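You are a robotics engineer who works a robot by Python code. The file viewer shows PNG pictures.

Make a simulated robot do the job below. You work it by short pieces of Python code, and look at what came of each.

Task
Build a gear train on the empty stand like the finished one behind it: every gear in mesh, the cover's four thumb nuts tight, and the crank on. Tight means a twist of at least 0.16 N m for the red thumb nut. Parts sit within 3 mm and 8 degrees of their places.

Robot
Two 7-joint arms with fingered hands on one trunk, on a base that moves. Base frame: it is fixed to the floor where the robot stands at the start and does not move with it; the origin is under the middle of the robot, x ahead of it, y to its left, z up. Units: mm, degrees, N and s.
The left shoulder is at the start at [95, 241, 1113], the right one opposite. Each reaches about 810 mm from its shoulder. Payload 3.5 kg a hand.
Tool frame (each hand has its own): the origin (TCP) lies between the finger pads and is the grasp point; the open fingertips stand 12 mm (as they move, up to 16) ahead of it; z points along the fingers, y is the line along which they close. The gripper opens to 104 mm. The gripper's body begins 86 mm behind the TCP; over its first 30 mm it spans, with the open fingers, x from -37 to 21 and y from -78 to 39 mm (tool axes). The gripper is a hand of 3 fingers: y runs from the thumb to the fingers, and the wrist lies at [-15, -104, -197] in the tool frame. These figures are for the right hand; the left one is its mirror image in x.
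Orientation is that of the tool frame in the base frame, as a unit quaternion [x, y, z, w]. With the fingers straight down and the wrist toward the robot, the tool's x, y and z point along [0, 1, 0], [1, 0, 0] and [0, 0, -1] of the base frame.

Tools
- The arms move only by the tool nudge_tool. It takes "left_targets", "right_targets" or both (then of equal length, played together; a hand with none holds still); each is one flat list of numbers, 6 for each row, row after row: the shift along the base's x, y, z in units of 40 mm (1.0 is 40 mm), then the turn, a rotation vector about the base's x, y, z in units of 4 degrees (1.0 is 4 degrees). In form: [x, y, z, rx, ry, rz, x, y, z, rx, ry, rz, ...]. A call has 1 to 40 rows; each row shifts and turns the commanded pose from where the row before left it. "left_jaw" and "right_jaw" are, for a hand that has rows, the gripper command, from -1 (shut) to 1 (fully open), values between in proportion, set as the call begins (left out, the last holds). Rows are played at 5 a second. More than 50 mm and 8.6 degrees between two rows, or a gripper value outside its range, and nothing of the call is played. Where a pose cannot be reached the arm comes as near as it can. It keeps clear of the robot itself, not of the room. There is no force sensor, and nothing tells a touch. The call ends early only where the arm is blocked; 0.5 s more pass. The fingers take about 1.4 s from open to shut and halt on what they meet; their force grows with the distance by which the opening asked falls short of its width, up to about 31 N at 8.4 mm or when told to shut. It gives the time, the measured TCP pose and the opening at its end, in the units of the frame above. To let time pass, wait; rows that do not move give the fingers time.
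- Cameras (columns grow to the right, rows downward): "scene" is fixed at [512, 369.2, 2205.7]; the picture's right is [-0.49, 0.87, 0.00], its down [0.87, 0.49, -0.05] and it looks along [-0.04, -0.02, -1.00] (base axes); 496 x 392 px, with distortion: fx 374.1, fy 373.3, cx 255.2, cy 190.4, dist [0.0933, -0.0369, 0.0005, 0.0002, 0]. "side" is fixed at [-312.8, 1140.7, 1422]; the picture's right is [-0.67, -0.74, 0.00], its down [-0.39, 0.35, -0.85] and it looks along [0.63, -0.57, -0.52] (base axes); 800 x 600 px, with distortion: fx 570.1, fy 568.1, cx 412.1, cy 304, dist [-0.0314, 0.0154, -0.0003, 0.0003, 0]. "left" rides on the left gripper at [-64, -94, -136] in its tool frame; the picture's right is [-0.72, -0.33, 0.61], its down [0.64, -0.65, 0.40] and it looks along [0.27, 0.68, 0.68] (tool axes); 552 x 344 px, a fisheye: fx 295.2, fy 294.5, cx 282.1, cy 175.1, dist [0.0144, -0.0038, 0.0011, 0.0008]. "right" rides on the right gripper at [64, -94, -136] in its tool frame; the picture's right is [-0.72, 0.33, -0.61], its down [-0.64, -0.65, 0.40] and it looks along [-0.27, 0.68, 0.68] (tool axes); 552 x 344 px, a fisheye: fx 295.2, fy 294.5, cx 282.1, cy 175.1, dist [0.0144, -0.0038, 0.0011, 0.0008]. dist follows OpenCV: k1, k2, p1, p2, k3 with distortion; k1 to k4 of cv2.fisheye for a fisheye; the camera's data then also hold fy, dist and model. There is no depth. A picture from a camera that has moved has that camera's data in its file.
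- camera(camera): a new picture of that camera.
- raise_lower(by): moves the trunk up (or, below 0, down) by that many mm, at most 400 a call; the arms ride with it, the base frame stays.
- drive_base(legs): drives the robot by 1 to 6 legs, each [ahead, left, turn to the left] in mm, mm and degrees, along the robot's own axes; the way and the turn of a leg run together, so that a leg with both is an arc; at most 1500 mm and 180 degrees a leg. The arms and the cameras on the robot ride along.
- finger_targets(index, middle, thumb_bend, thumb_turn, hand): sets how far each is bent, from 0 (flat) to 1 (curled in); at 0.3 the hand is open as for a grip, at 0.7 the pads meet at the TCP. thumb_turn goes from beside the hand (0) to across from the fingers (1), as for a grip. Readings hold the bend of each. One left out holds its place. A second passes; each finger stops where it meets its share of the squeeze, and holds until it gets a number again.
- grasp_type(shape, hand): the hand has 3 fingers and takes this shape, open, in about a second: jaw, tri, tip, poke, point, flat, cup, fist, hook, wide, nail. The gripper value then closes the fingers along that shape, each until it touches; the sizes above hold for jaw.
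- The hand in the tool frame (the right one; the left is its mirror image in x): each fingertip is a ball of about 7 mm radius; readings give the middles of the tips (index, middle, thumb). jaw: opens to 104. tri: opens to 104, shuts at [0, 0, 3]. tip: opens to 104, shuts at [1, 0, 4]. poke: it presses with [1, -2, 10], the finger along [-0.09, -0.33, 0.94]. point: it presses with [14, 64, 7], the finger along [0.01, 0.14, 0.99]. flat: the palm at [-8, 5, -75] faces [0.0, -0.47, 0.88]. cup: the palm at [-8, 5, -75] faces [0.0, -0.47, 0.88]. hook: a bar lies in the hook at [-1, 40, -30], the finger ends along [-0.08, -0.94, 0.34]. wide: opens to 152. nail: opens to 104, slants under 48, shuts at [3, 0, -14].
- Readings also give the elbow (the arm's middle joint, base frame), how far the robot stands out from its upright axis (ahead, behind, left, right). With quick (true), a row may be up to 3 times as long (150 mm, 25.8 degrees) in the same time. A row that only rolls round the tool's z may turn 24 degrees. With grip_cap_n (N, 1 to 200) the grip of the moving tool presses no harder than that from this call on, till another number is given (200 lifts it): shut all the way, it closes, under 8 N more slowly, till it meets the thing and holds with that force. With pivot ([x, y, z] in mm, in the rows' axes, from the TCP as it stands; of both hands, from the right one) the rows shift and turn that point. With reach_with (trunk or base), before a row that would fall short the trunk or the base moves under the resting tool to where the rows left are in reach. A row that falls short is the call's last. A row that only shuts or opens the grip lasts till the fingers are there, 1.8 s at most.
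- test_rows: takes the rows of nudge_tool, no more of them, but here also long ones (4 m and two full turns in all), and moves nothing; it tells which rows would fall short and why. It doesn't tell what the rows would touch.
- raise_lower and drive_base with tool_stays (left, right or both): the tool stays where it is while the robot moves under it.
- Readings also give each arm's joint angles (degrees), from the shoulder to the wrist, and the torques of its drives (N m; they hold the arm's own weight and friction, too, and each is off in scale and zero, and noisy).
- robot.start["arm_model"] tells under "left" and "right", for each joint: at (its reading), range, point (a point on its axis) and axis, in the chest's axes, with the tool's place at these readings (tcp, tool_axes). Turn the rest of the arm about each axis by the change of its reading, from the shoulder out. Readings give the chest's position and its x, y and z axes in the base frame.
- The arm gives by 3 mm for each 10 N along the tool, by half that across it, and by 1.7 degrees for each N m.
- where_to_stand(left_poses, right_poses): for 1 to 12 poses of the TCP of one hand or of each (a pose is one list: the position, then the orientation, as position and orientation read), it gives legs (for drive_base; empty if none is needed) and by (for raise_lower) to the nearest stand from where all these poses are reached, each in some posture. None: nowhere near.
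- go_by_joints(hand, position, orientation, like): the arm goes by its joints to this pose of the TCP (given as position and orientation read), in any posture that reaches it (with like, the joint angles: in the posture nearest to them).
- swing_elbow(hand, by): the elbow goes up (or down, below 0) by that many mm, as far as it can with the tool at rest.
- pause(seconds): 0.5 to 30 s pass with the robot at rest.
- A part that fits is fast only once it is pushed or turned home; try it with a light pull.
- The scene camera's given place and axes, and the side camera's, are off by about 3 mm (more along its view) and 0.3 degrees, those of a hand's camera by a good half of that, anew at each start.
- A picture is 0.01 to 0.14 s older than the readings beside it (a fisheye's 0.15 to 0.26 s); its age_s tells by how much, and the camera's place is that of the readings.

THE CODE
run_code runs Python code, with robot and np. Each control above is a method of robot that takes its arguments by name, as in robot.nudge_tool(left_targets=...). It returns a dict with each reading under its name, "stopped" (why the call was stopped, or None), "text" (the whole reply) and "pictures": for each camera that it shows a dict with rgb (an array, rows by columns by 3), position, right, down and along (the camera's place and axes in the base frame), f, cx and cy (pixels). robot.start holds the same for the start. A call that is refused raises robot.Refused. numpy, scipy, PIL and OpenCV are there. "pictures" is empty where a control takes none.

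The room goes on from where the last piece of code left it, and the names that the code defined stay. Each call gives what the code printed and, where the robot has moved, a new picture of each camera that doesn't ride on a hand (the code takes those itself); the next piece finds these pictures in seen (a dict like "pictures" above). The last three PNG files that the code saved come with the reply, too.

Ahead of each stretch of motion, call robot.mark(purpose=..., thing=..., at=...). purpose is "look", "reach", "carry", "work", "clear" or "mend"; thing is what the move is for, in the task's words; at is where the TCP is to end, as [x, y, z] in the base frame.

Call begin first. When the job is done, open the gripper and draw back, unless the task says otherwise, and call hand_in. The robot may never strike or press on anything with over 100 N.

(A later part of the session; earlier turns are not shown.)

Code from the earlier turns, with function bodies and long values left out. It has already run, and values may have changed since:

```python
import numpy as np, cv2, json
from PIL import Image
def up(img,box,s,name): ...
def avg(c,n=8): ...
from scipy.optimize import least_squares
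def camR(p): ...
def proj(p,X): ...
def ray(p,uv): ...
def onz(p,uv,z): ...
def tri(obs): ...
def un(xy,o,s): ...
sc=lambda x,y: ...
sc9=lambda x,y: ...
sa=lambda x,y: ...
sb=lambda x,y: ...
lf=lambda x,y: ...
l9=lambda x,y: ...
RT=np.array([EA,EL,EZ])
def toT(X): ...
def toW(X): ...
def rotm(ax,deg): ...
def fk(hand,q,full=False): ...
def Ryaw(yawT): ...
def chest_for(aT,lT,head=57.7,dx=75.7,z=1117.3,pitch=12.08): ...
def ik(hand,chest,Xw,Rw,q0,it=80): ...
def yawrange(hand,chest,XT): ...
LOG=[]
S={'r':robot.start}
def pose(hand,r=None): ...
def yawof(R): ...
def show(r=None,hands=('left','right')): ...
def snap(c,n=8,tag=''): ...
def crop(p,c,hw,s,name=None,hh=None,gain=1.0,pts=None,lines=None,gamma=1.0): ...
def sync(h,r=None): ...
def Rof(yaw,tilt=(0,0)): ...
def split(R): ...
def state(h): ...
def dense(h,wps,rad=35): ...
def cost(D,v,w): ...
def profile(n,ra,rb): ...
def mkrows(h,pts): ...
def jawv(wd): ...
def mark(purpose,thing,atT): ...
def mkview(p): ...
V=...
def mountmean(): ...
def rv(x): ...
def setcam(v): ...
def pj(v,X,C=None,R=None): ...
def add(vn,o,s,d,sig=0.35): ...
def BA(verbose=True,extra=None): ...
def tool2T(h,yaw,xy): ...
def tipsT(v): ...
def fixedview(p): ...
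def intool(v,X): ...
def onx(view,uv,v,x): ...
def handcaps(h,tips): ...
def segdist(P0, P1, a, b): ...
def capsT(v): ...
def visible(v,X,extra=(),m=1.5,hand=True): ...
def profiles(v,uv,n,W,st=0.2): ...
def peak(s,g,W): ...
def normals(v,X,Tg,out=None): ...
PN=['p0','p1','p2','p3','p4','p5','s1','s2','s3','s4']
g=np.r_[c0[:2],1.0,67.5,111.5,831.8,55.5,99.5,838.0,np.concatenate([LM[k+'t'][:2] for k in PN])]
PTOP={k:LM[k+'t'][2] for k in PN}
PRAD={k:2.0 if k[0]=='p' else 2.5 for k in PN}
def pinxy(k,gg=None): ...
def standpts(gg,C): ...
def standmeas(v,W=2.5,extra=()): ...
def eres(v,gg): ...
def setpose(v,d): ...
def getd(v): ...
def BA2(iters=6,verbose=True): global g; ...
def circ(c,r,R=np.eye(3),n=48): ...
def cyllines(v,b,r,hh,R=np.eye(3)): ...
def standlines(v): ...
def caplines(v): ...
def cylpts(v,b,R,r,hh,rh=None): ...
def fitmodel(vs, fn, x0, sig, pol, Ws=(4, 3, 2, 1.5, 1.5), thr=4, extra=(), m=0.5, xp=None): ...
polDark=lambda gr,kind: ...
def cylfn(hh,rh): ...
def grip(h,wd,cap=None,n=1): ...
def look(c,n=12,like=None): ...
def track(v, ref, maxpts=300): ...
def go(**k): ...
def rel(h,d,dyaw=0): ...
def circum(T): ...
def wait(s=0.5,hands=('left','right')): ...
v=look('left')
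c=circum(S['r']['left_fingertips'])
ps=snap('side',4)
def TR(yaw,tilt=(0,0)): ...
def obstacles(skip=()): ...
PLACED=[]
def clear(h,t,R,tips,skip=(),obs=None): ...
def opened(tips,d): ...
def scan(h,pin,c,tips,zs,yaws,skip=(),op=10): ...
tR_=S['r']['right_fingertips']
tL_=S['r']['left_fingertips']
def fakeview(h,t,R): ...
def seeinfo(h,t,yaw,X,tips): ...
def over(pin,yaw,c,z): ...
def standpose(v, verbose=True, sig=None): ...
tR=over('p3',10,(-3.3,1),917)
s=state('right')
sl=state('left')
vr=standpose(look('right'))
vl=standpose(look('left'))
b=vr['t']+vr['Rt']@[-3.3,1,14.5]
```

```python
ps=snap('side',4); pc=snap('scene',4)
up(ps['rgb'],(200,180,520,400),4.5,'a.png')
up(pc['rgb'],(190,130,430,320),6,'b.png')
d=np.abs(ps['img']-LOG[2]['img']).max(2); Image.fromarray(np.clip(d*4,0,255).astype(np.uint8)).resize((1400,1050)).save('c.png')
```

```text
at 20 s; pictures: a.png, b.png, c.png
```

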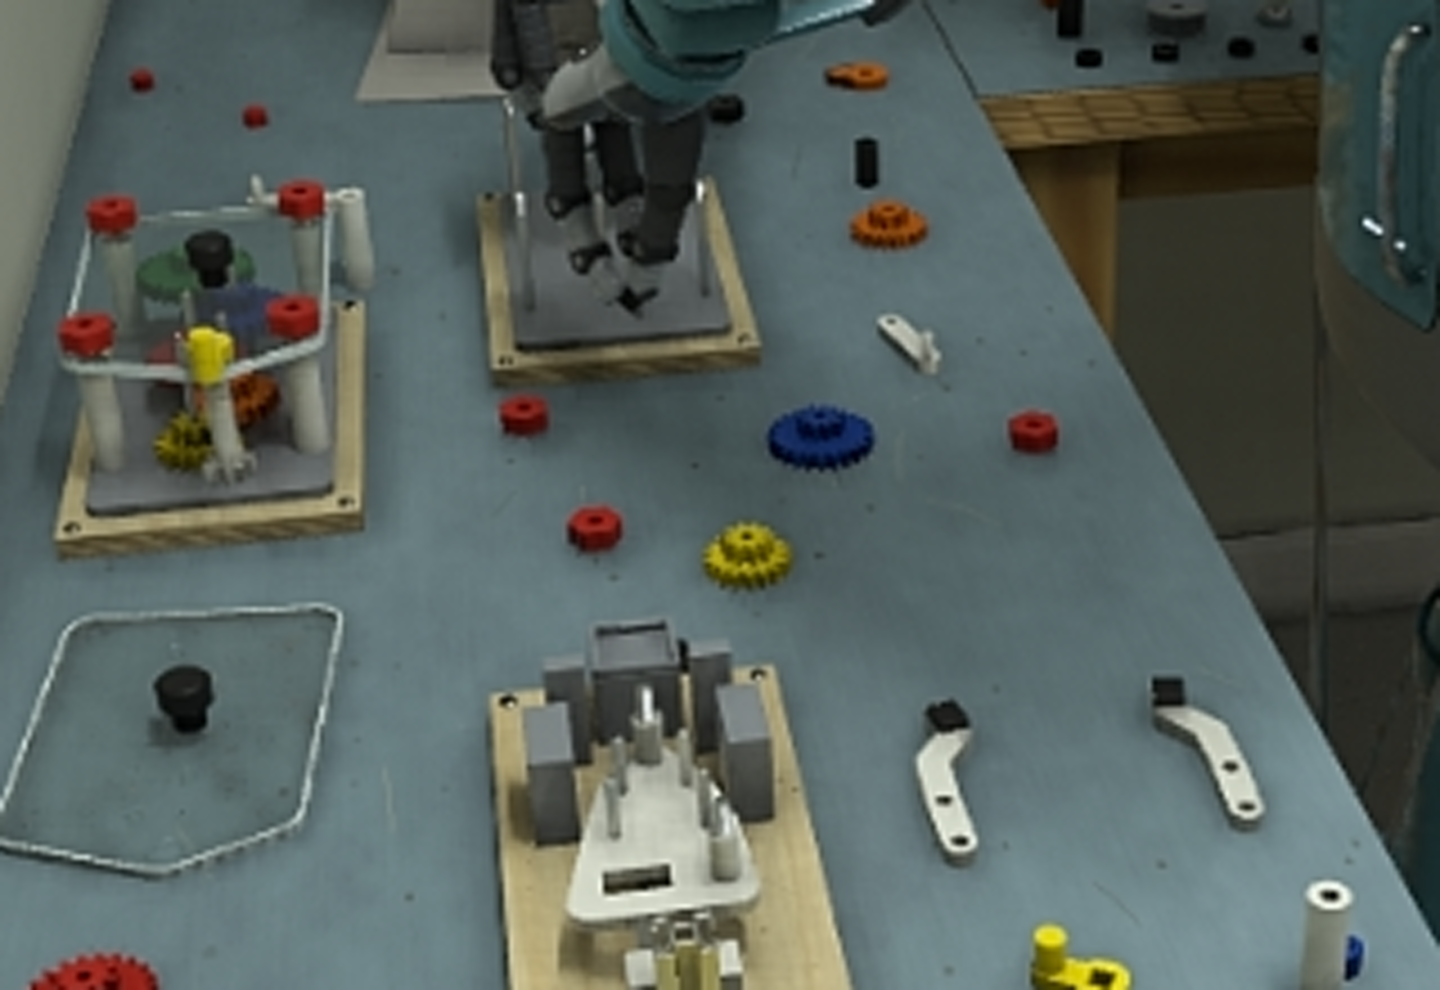

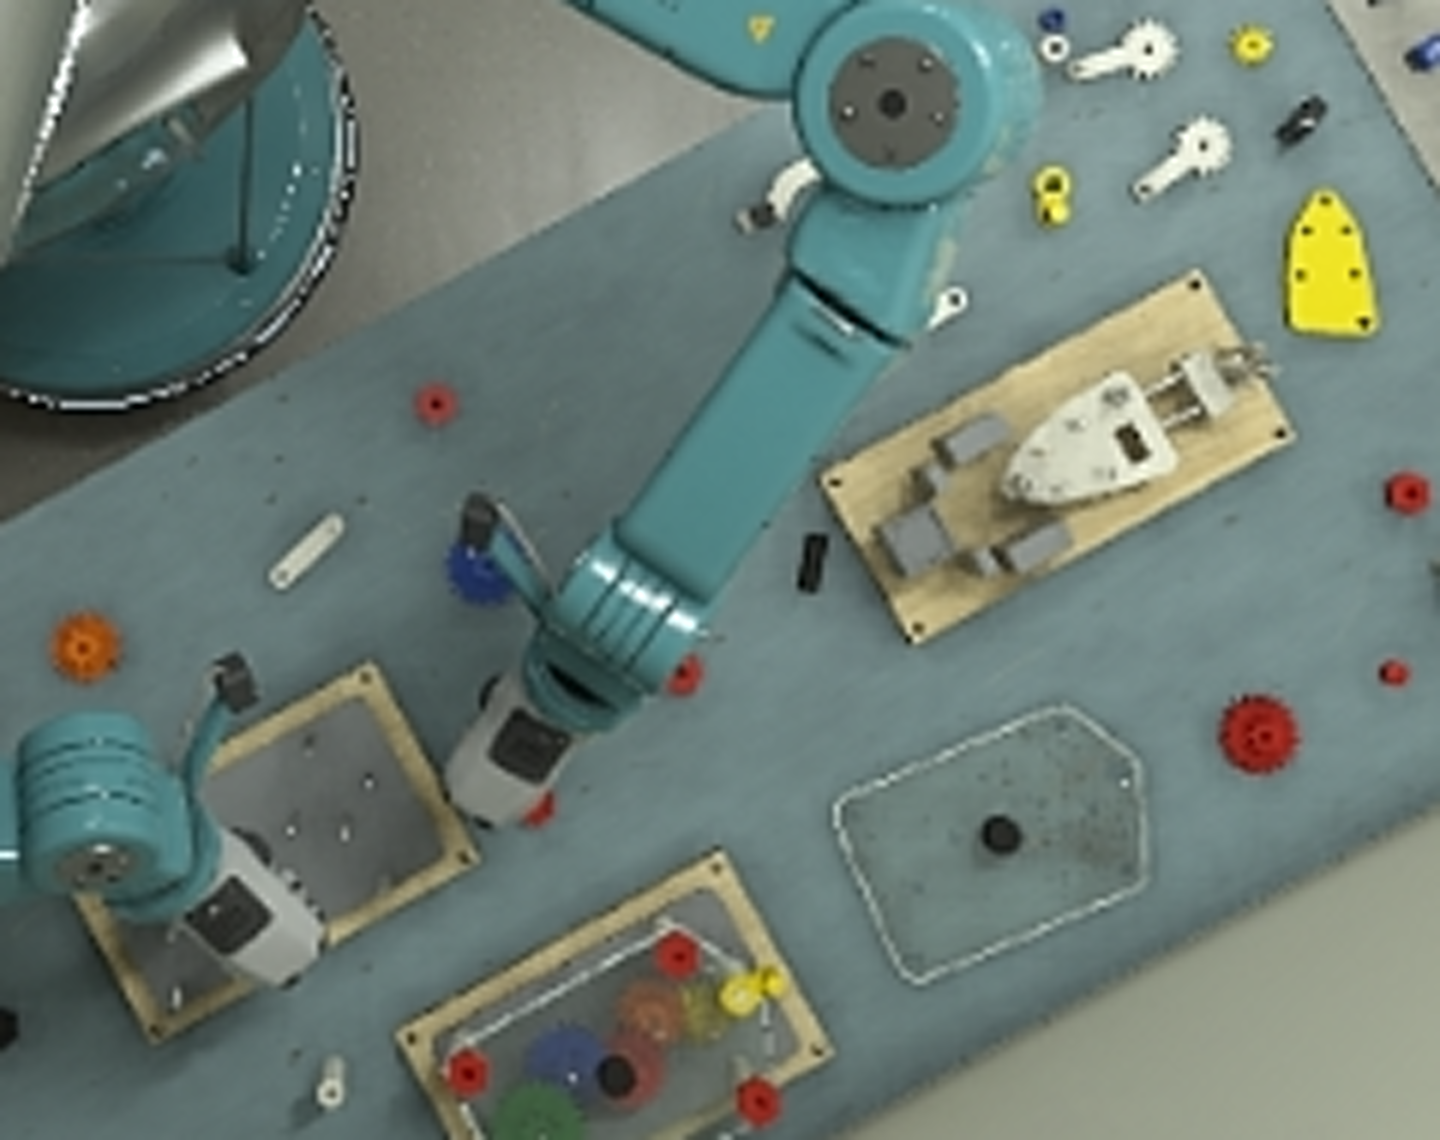

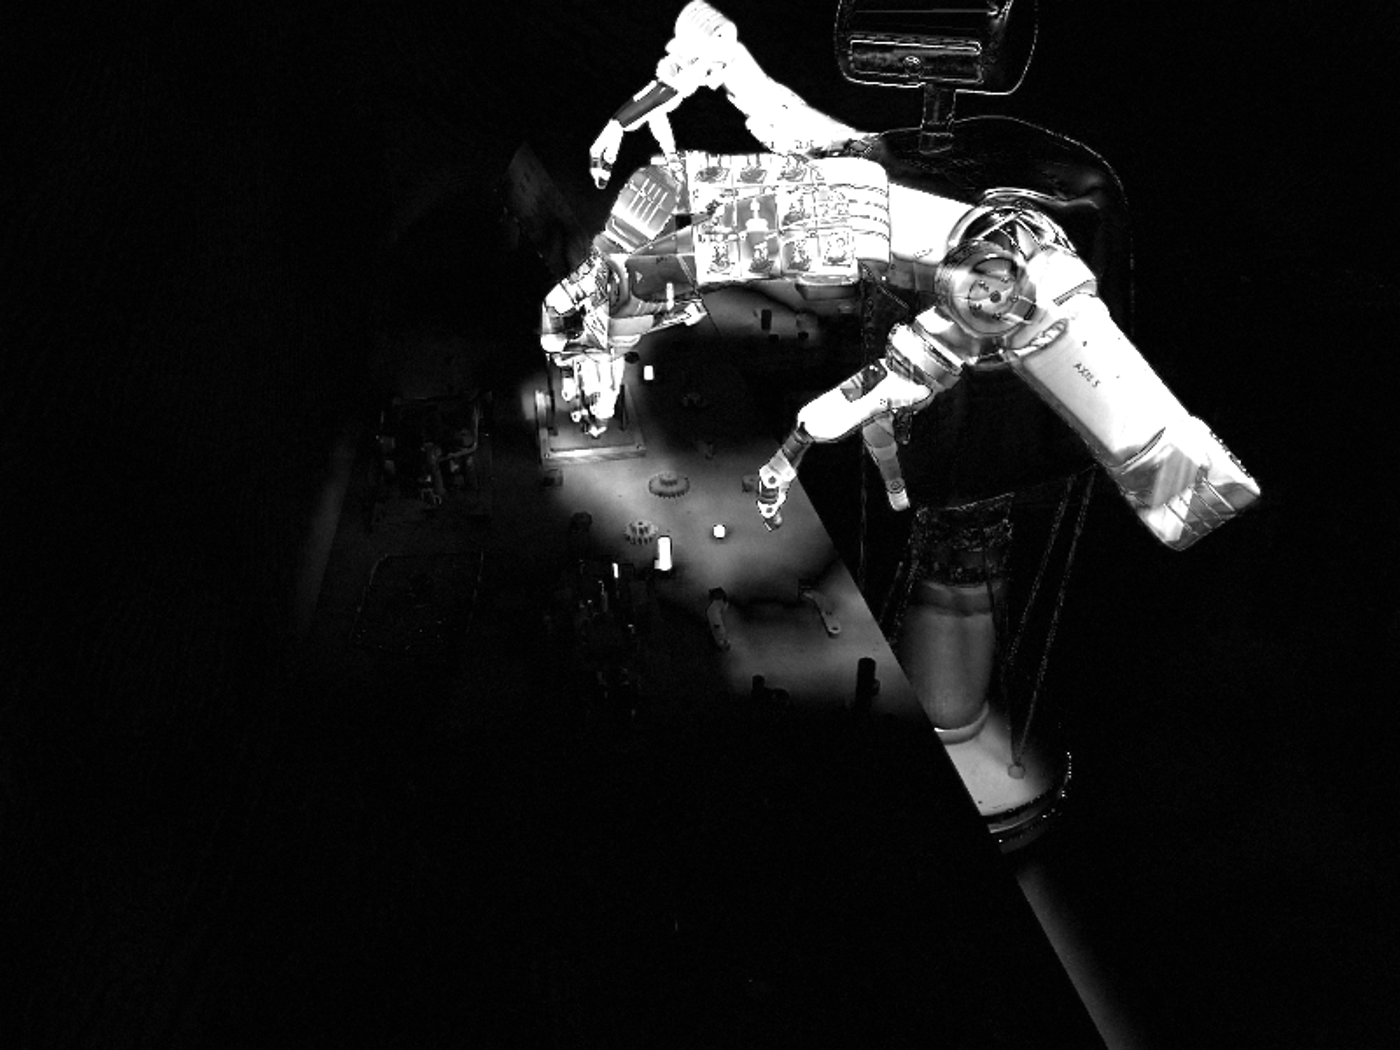

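```python
vs=fixedview(ps); T=tipsT(vl); c=T.mean(0)
pr=snap('right',24); pl=snap('left',24)
crop(ps,pj(vs,c)[0],20,30,'a.png',gamma=0.6,pts=pj(vs,T))
crop(pr,pj(vr,c)[0],45,14,'b.png',gamma=0.6,pts=pj(vr,T))
crop(pl,pj(vl,c)[0],45,14,'c.png',gamma=0.55,pts=pj(vl,T));
```

```text
a.png origin (320, 221) scale 30
b.png origin (48, 29) scale 14
c.png origin (246, 191) scale 14
at 20 s; pictures: a.png, b.png, c.png
```

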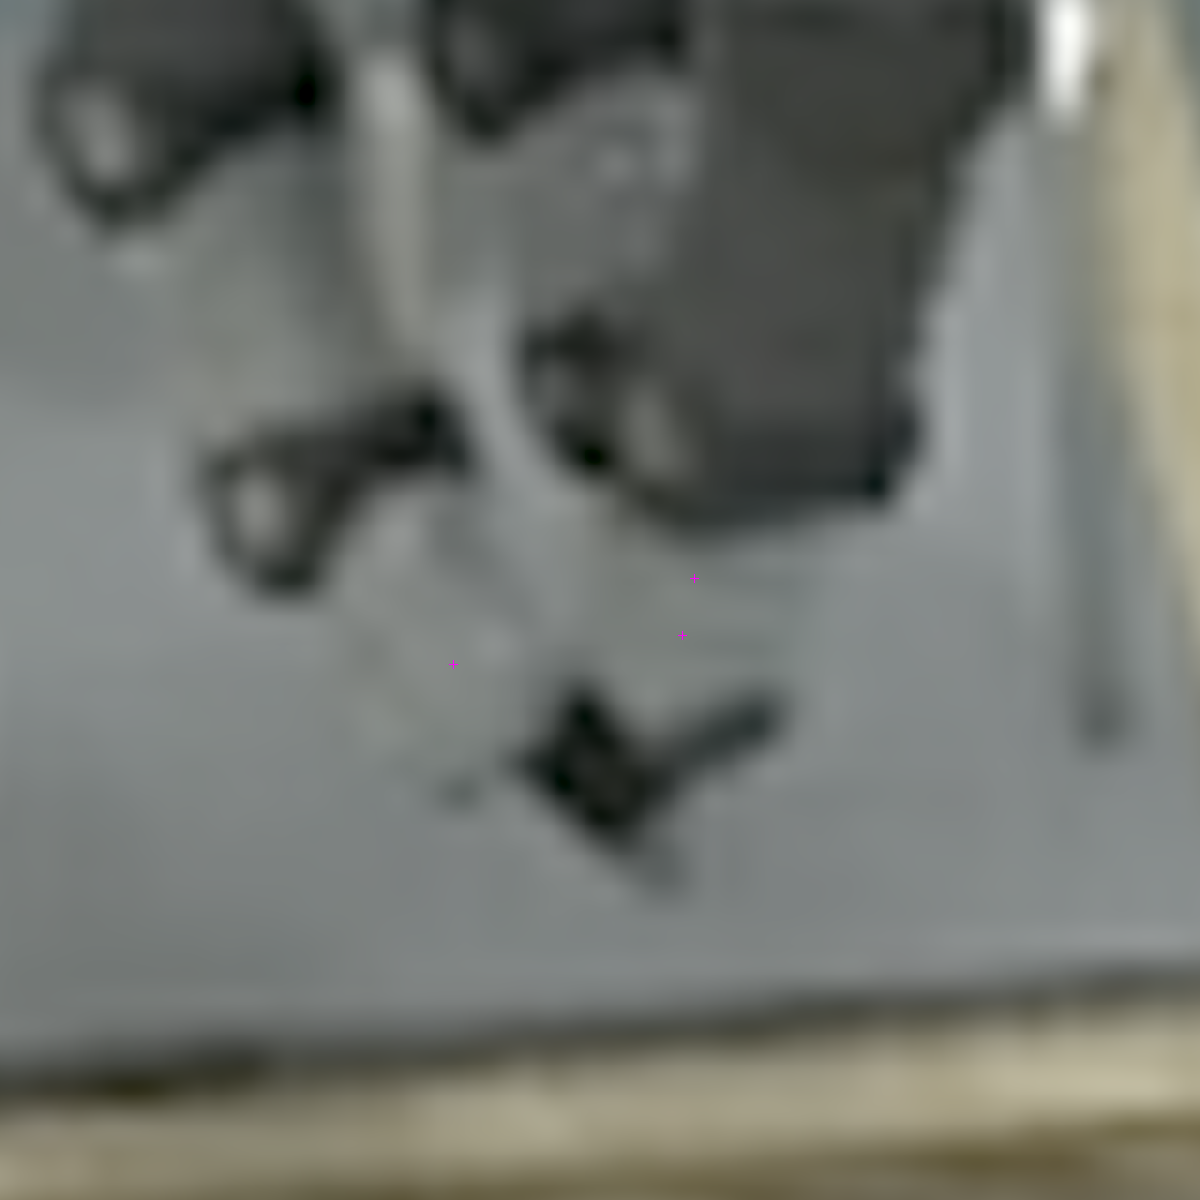

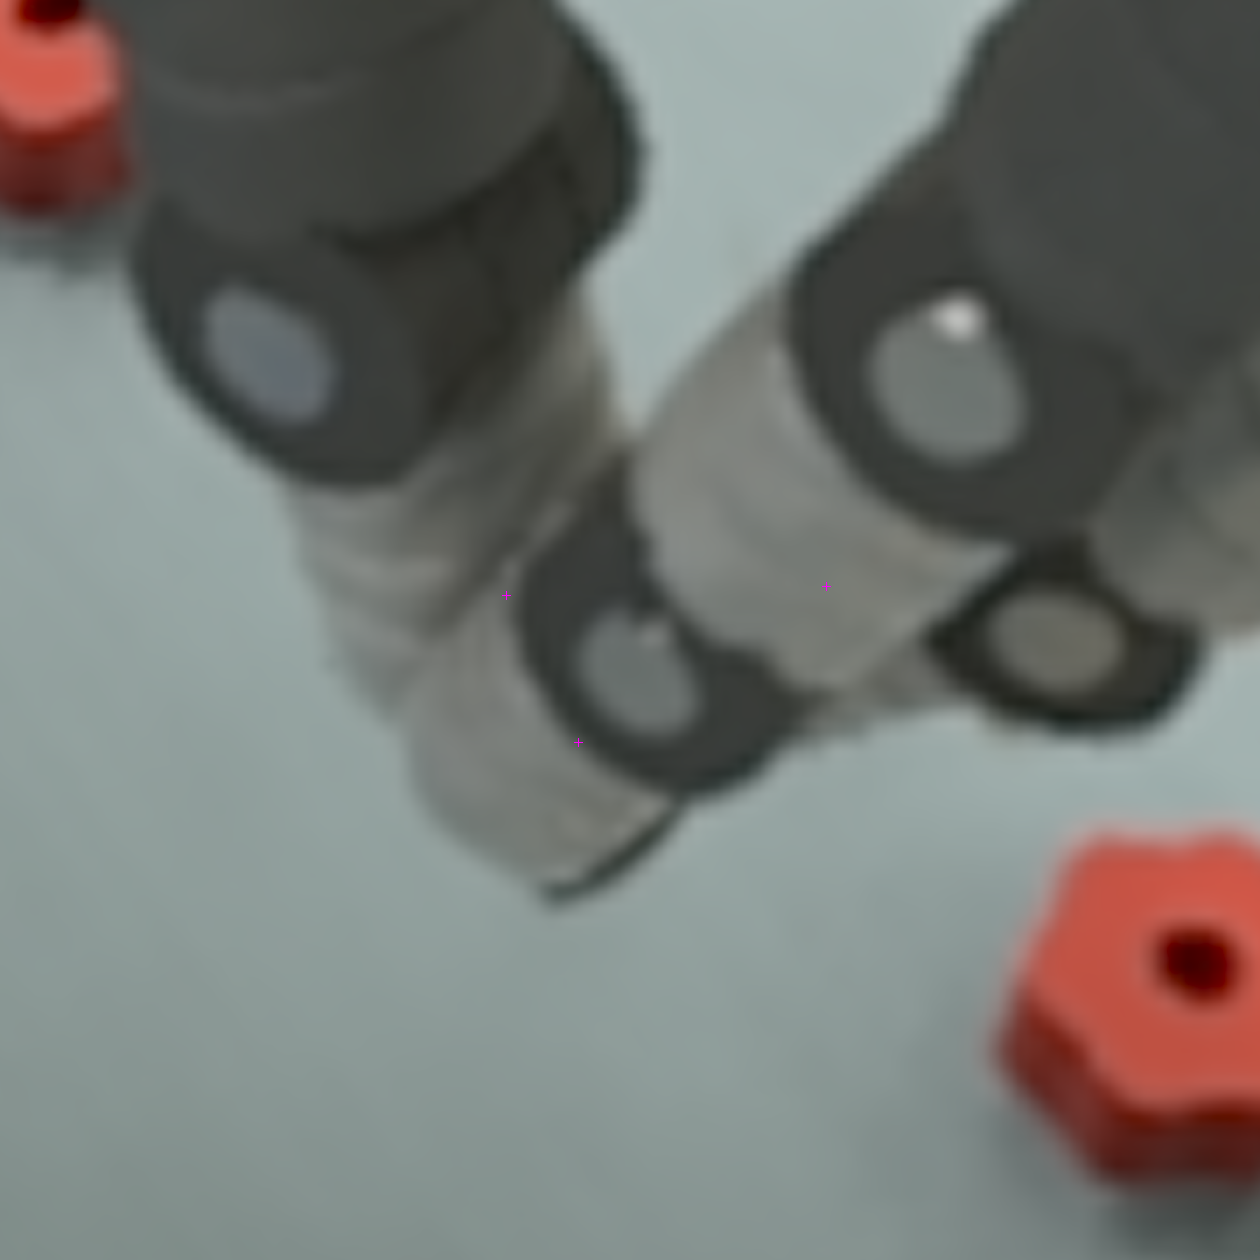

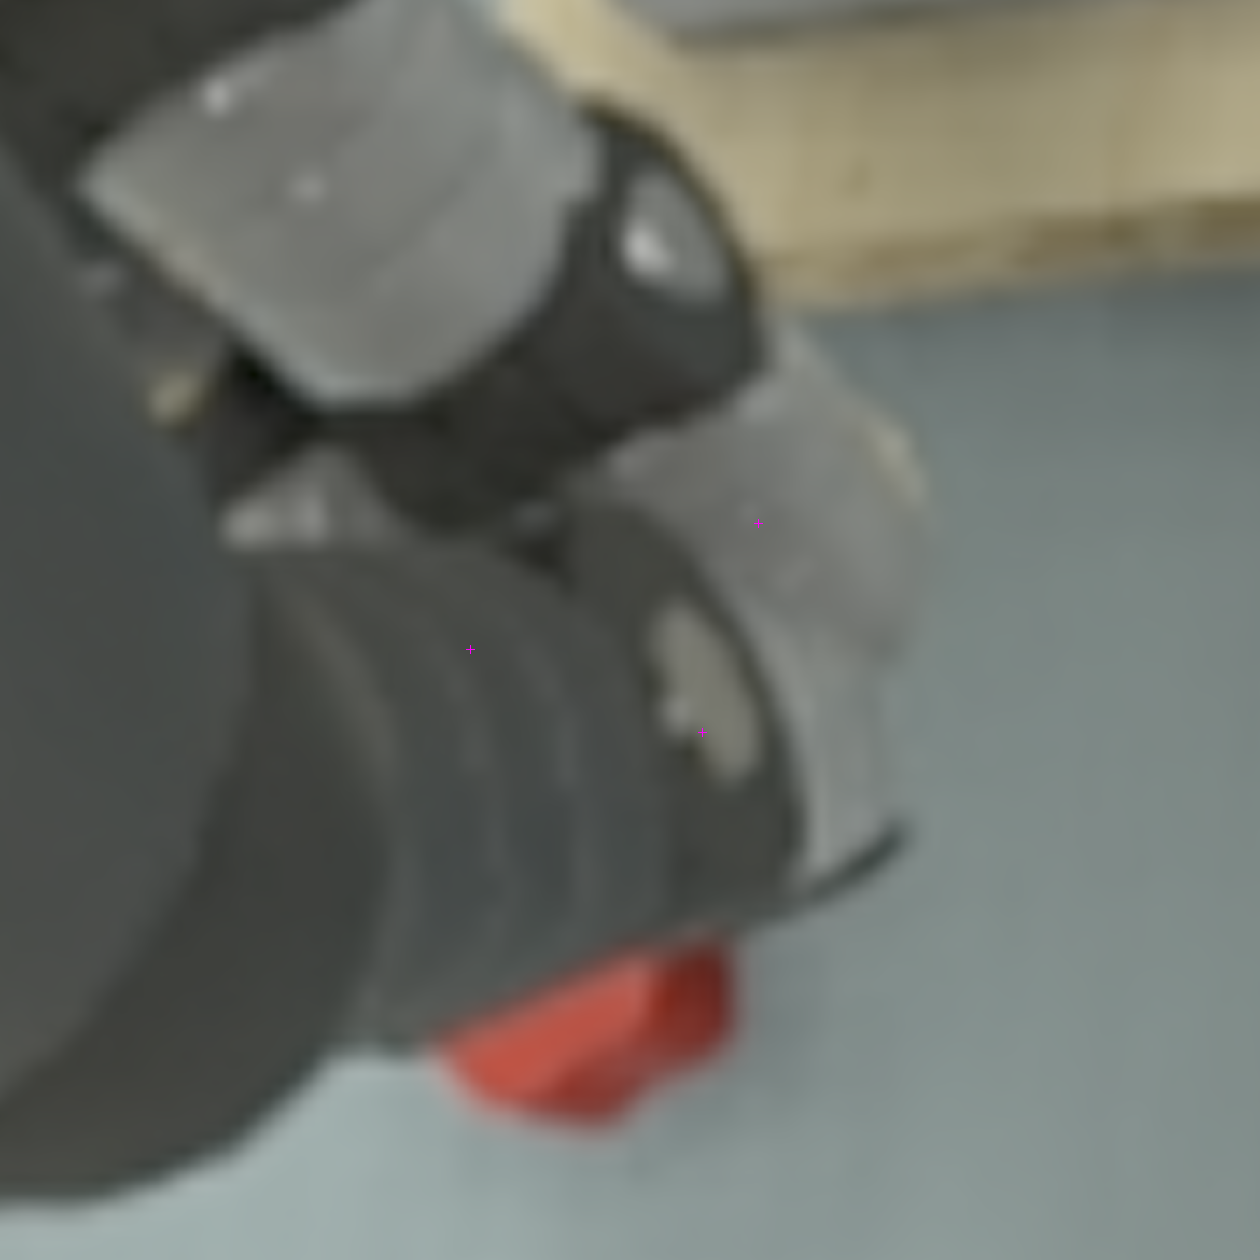

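```python
for z in (10,13,16,19,22): print(z,(pj(vs,vl['t']+vl['Rt']@[6,-1,z])[0]-[320,221]+0.5)*30)
mark('mend','9 mm black spacer',(750,-235,840))
go(L=[(750,-235,870,-55),(750,-235,840,-55)],v=16,rb=3.5)
ps=snap('side',6); vs=fixedview(ps); vl2=standpose(look('left')); vr2=standpose(look('right',24)); T=tipsT(vl2); c=T.mean(0)
crop(ps,pj(vs,c)[0],20,30,'a.png',gamma=0.6,pts=pj(vs,T))
crop(vr2['p'],pj(vr2,c)[0],40,14,'b.png',gamma=0.6,pts=pj(vr2,T))
up(vl2['p']['rgb'],(0,0,552,344),2.5,'c.png')
```

```text
10 [575.8 720.7]
13 [578.6 758.3]
16 [581.4 795.8]
19 [584.2 833.2]
22 [587.  870.6]
left T [ 751.  -236.   839.9] yaw -55.1 tilt [-0.  -0.1] w 0.0 elb [ 560.5   50.4 1178.8] q [-59 147  49 102  92 -22  13]
t 21.9 base T [ 206.9 -336.8] 57.3 chest [ 283.6 -333.3 1114.6] stopped None
  left cmd [ 750. -235.  840.  -55.    0.    0.] err [ 1.  -1.  -0.1] tips [[-6.0, -0.5, 2.9], [11.2, 6.1, 6.1], [0.6, -7.2, 3.0]]
  > left joints allow a turn about the tool's z of: [0.0, 0.0]
left stand fit [-0.11  1.16 -0.15  0.12  0.09  0.07] +- [0.17 0.15 0.27] n 321 med 0.15 tcp [ 750.92 -234.85  839.75]
right stand fit [ 1.9   2.84 -2.08 -0.05  0.18  0.16] +- [0.16 0.06 0.17] n 387 med 0.21 tcp [ 766.19 -398.81  915.22]
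a.png origin (322, 249) scale 30
b.png origin (33, 70) scale 14
at 22 s; pictures: scene, side, a.png, b.png, c.png
```

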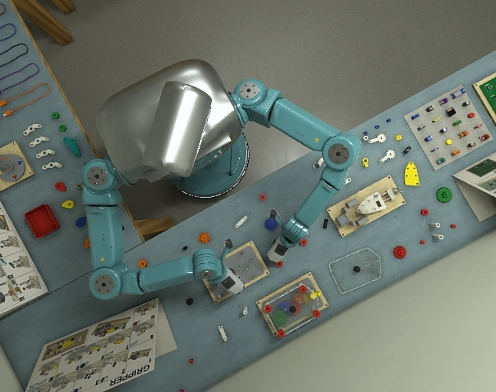

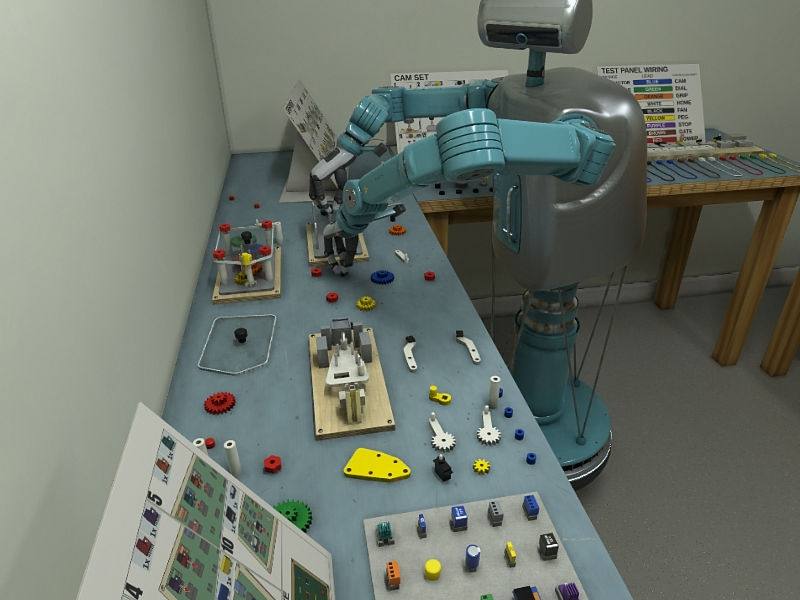

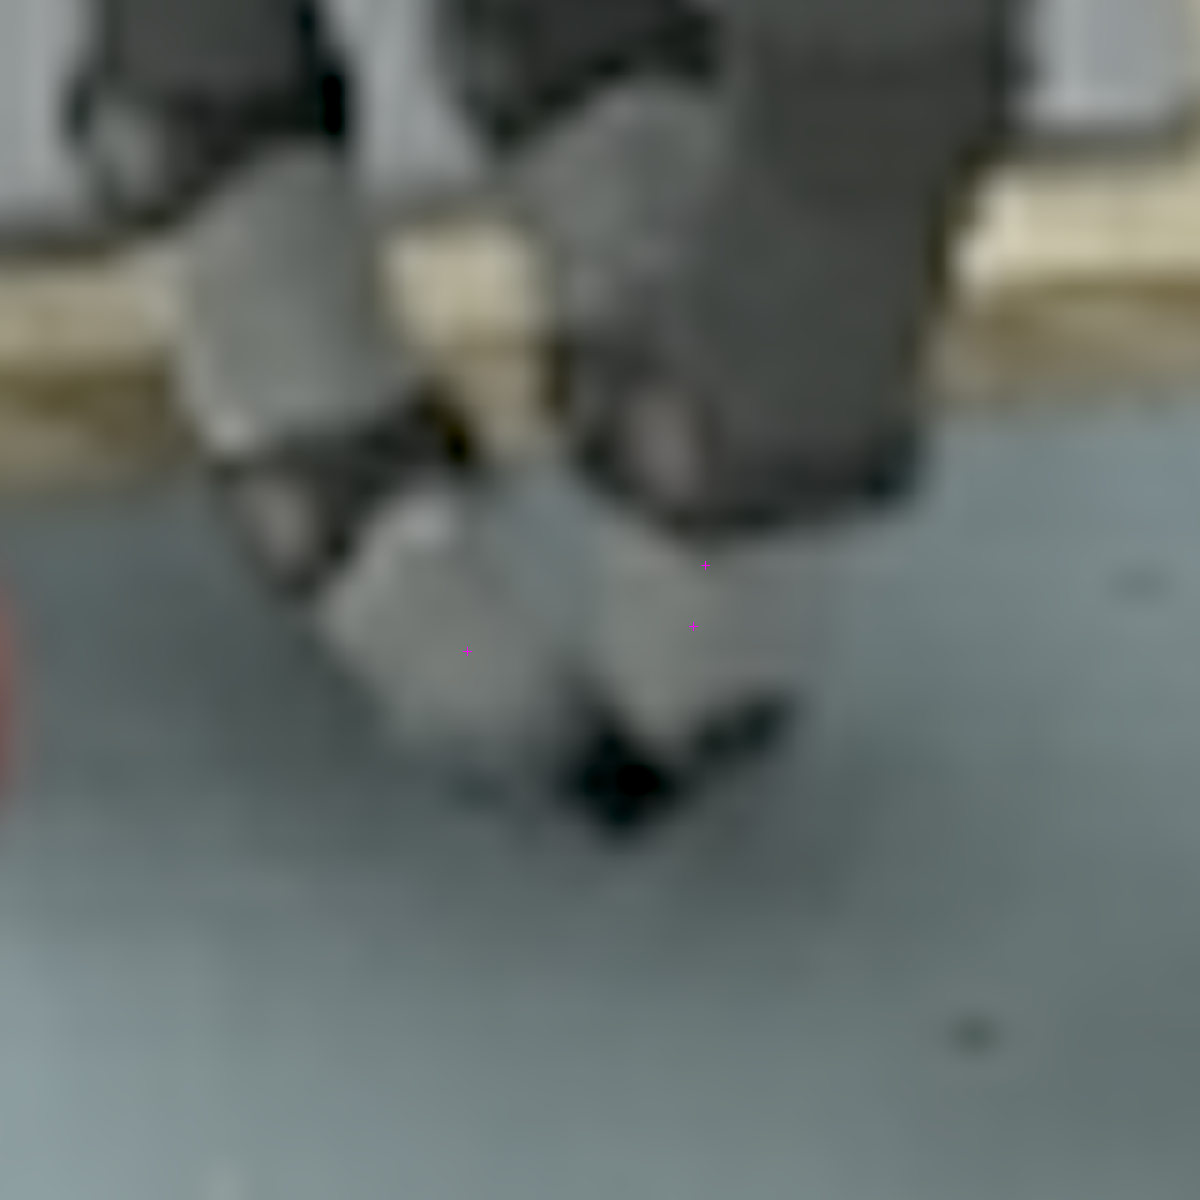

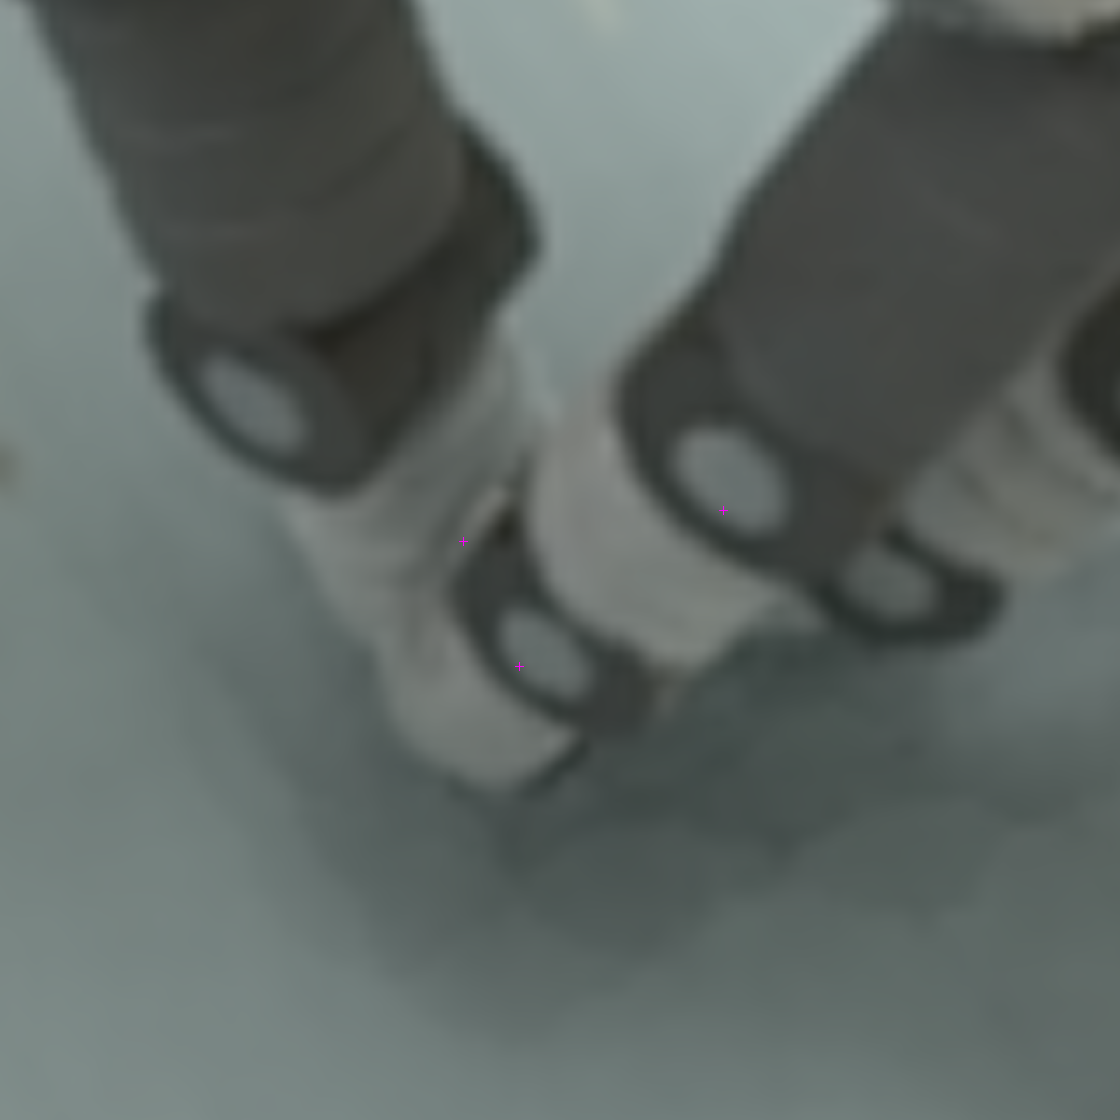

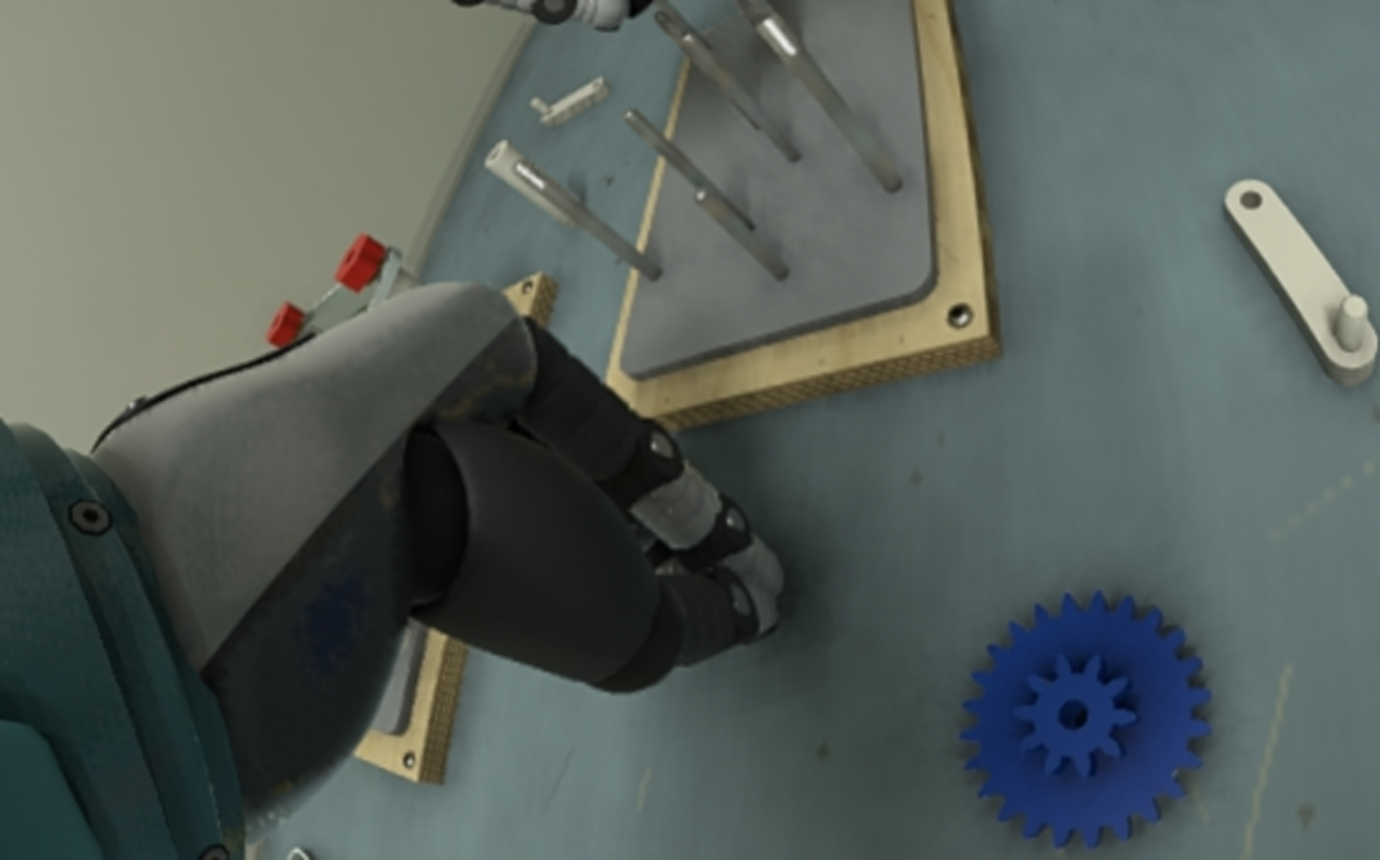

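```python
go(L=[rel('left',(0,0,-4))],nmin=2,quiet=True)
grip('left',26)
wait(0.5,('left',))
ps=snap('side',6); vs=fixedview(ps); vl2=standpose(look('left',16)); vr2=standpose(look('right',16)); T=tipsT(vl2); c=T.mean(0)
crop(ps,pj(vs,c)[0],20,30,'a.png',gamma=0.6,pts=pj(vs,T))
crop(vr2['p'],pj(vr2,c)[0],40,14,'b.png',gamma=0.6,pts=pj(vr2,T))
crop(vl2['p'],pj(vl2,c)[0],45,14,'c.png',gamma=0.55,pts=pj(vl2,T));
```

```text
> left joints allow a turn about the tool's z of: [0.0, 0.0]
left T [ 751.2 -235.   836.5] yaw -55.0 tilt [ 0.1 -0. ] w 25.9 elb [ 560.2   52.7 1176.2] q [-59 147  49 102  91 -21  13]
t 23.7 base T [ 206.9 -336.8] 57.3 chest [ 283.1 -334.2 1115.3] stopped None
tips [[-5.8, 19.8, 4.5], [10.6, 20.2, 3.5], [-0.4, -21.3, 2.6]] bend [0.6, 0.6, 0.6, 1.0]
left T [ 751.3 -235.   836.6] yaw -55.0 tilt [ 0.1 -0. ] w 25.0 elb [ 560.2   52.7 1176.2] q [-59 147  49 102  91 -21  13]
t 24.2 base T [ 206.9 -336.8] 57.3 chest [ 283.2 -334.2 1115.3] stopped None
left tips [[-5.8, 19.8, 4.5], [10.6, 20.2, 3.5], [-0.4, -21.3, 2.6]] bend [0.6, 0.6, 0.61, 1.0] circ [ 2.9  0.  21.6]
left stand fit [-0.88  0.56 -0.11 -0.09  0.26 -0.11] +- [0.17 0.16 0.28] n 317 med 0.14 tcp [ 750.44 -234.43  836.49]
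right stand fit [ 1.99  2.88 -1.97 -0.02  0.15  0.17] +- [0.16 0.07 0.17] n 376 med 0.23 tcp [ 766.28 -398.78  915.33]
a.png origin (321, 249) scale 30
b.png origin (39, 75) scale 14
c.png origin (243, 182) scale 14
at 24 s; pictures: scene, side, a.png, b.png, c.png
```

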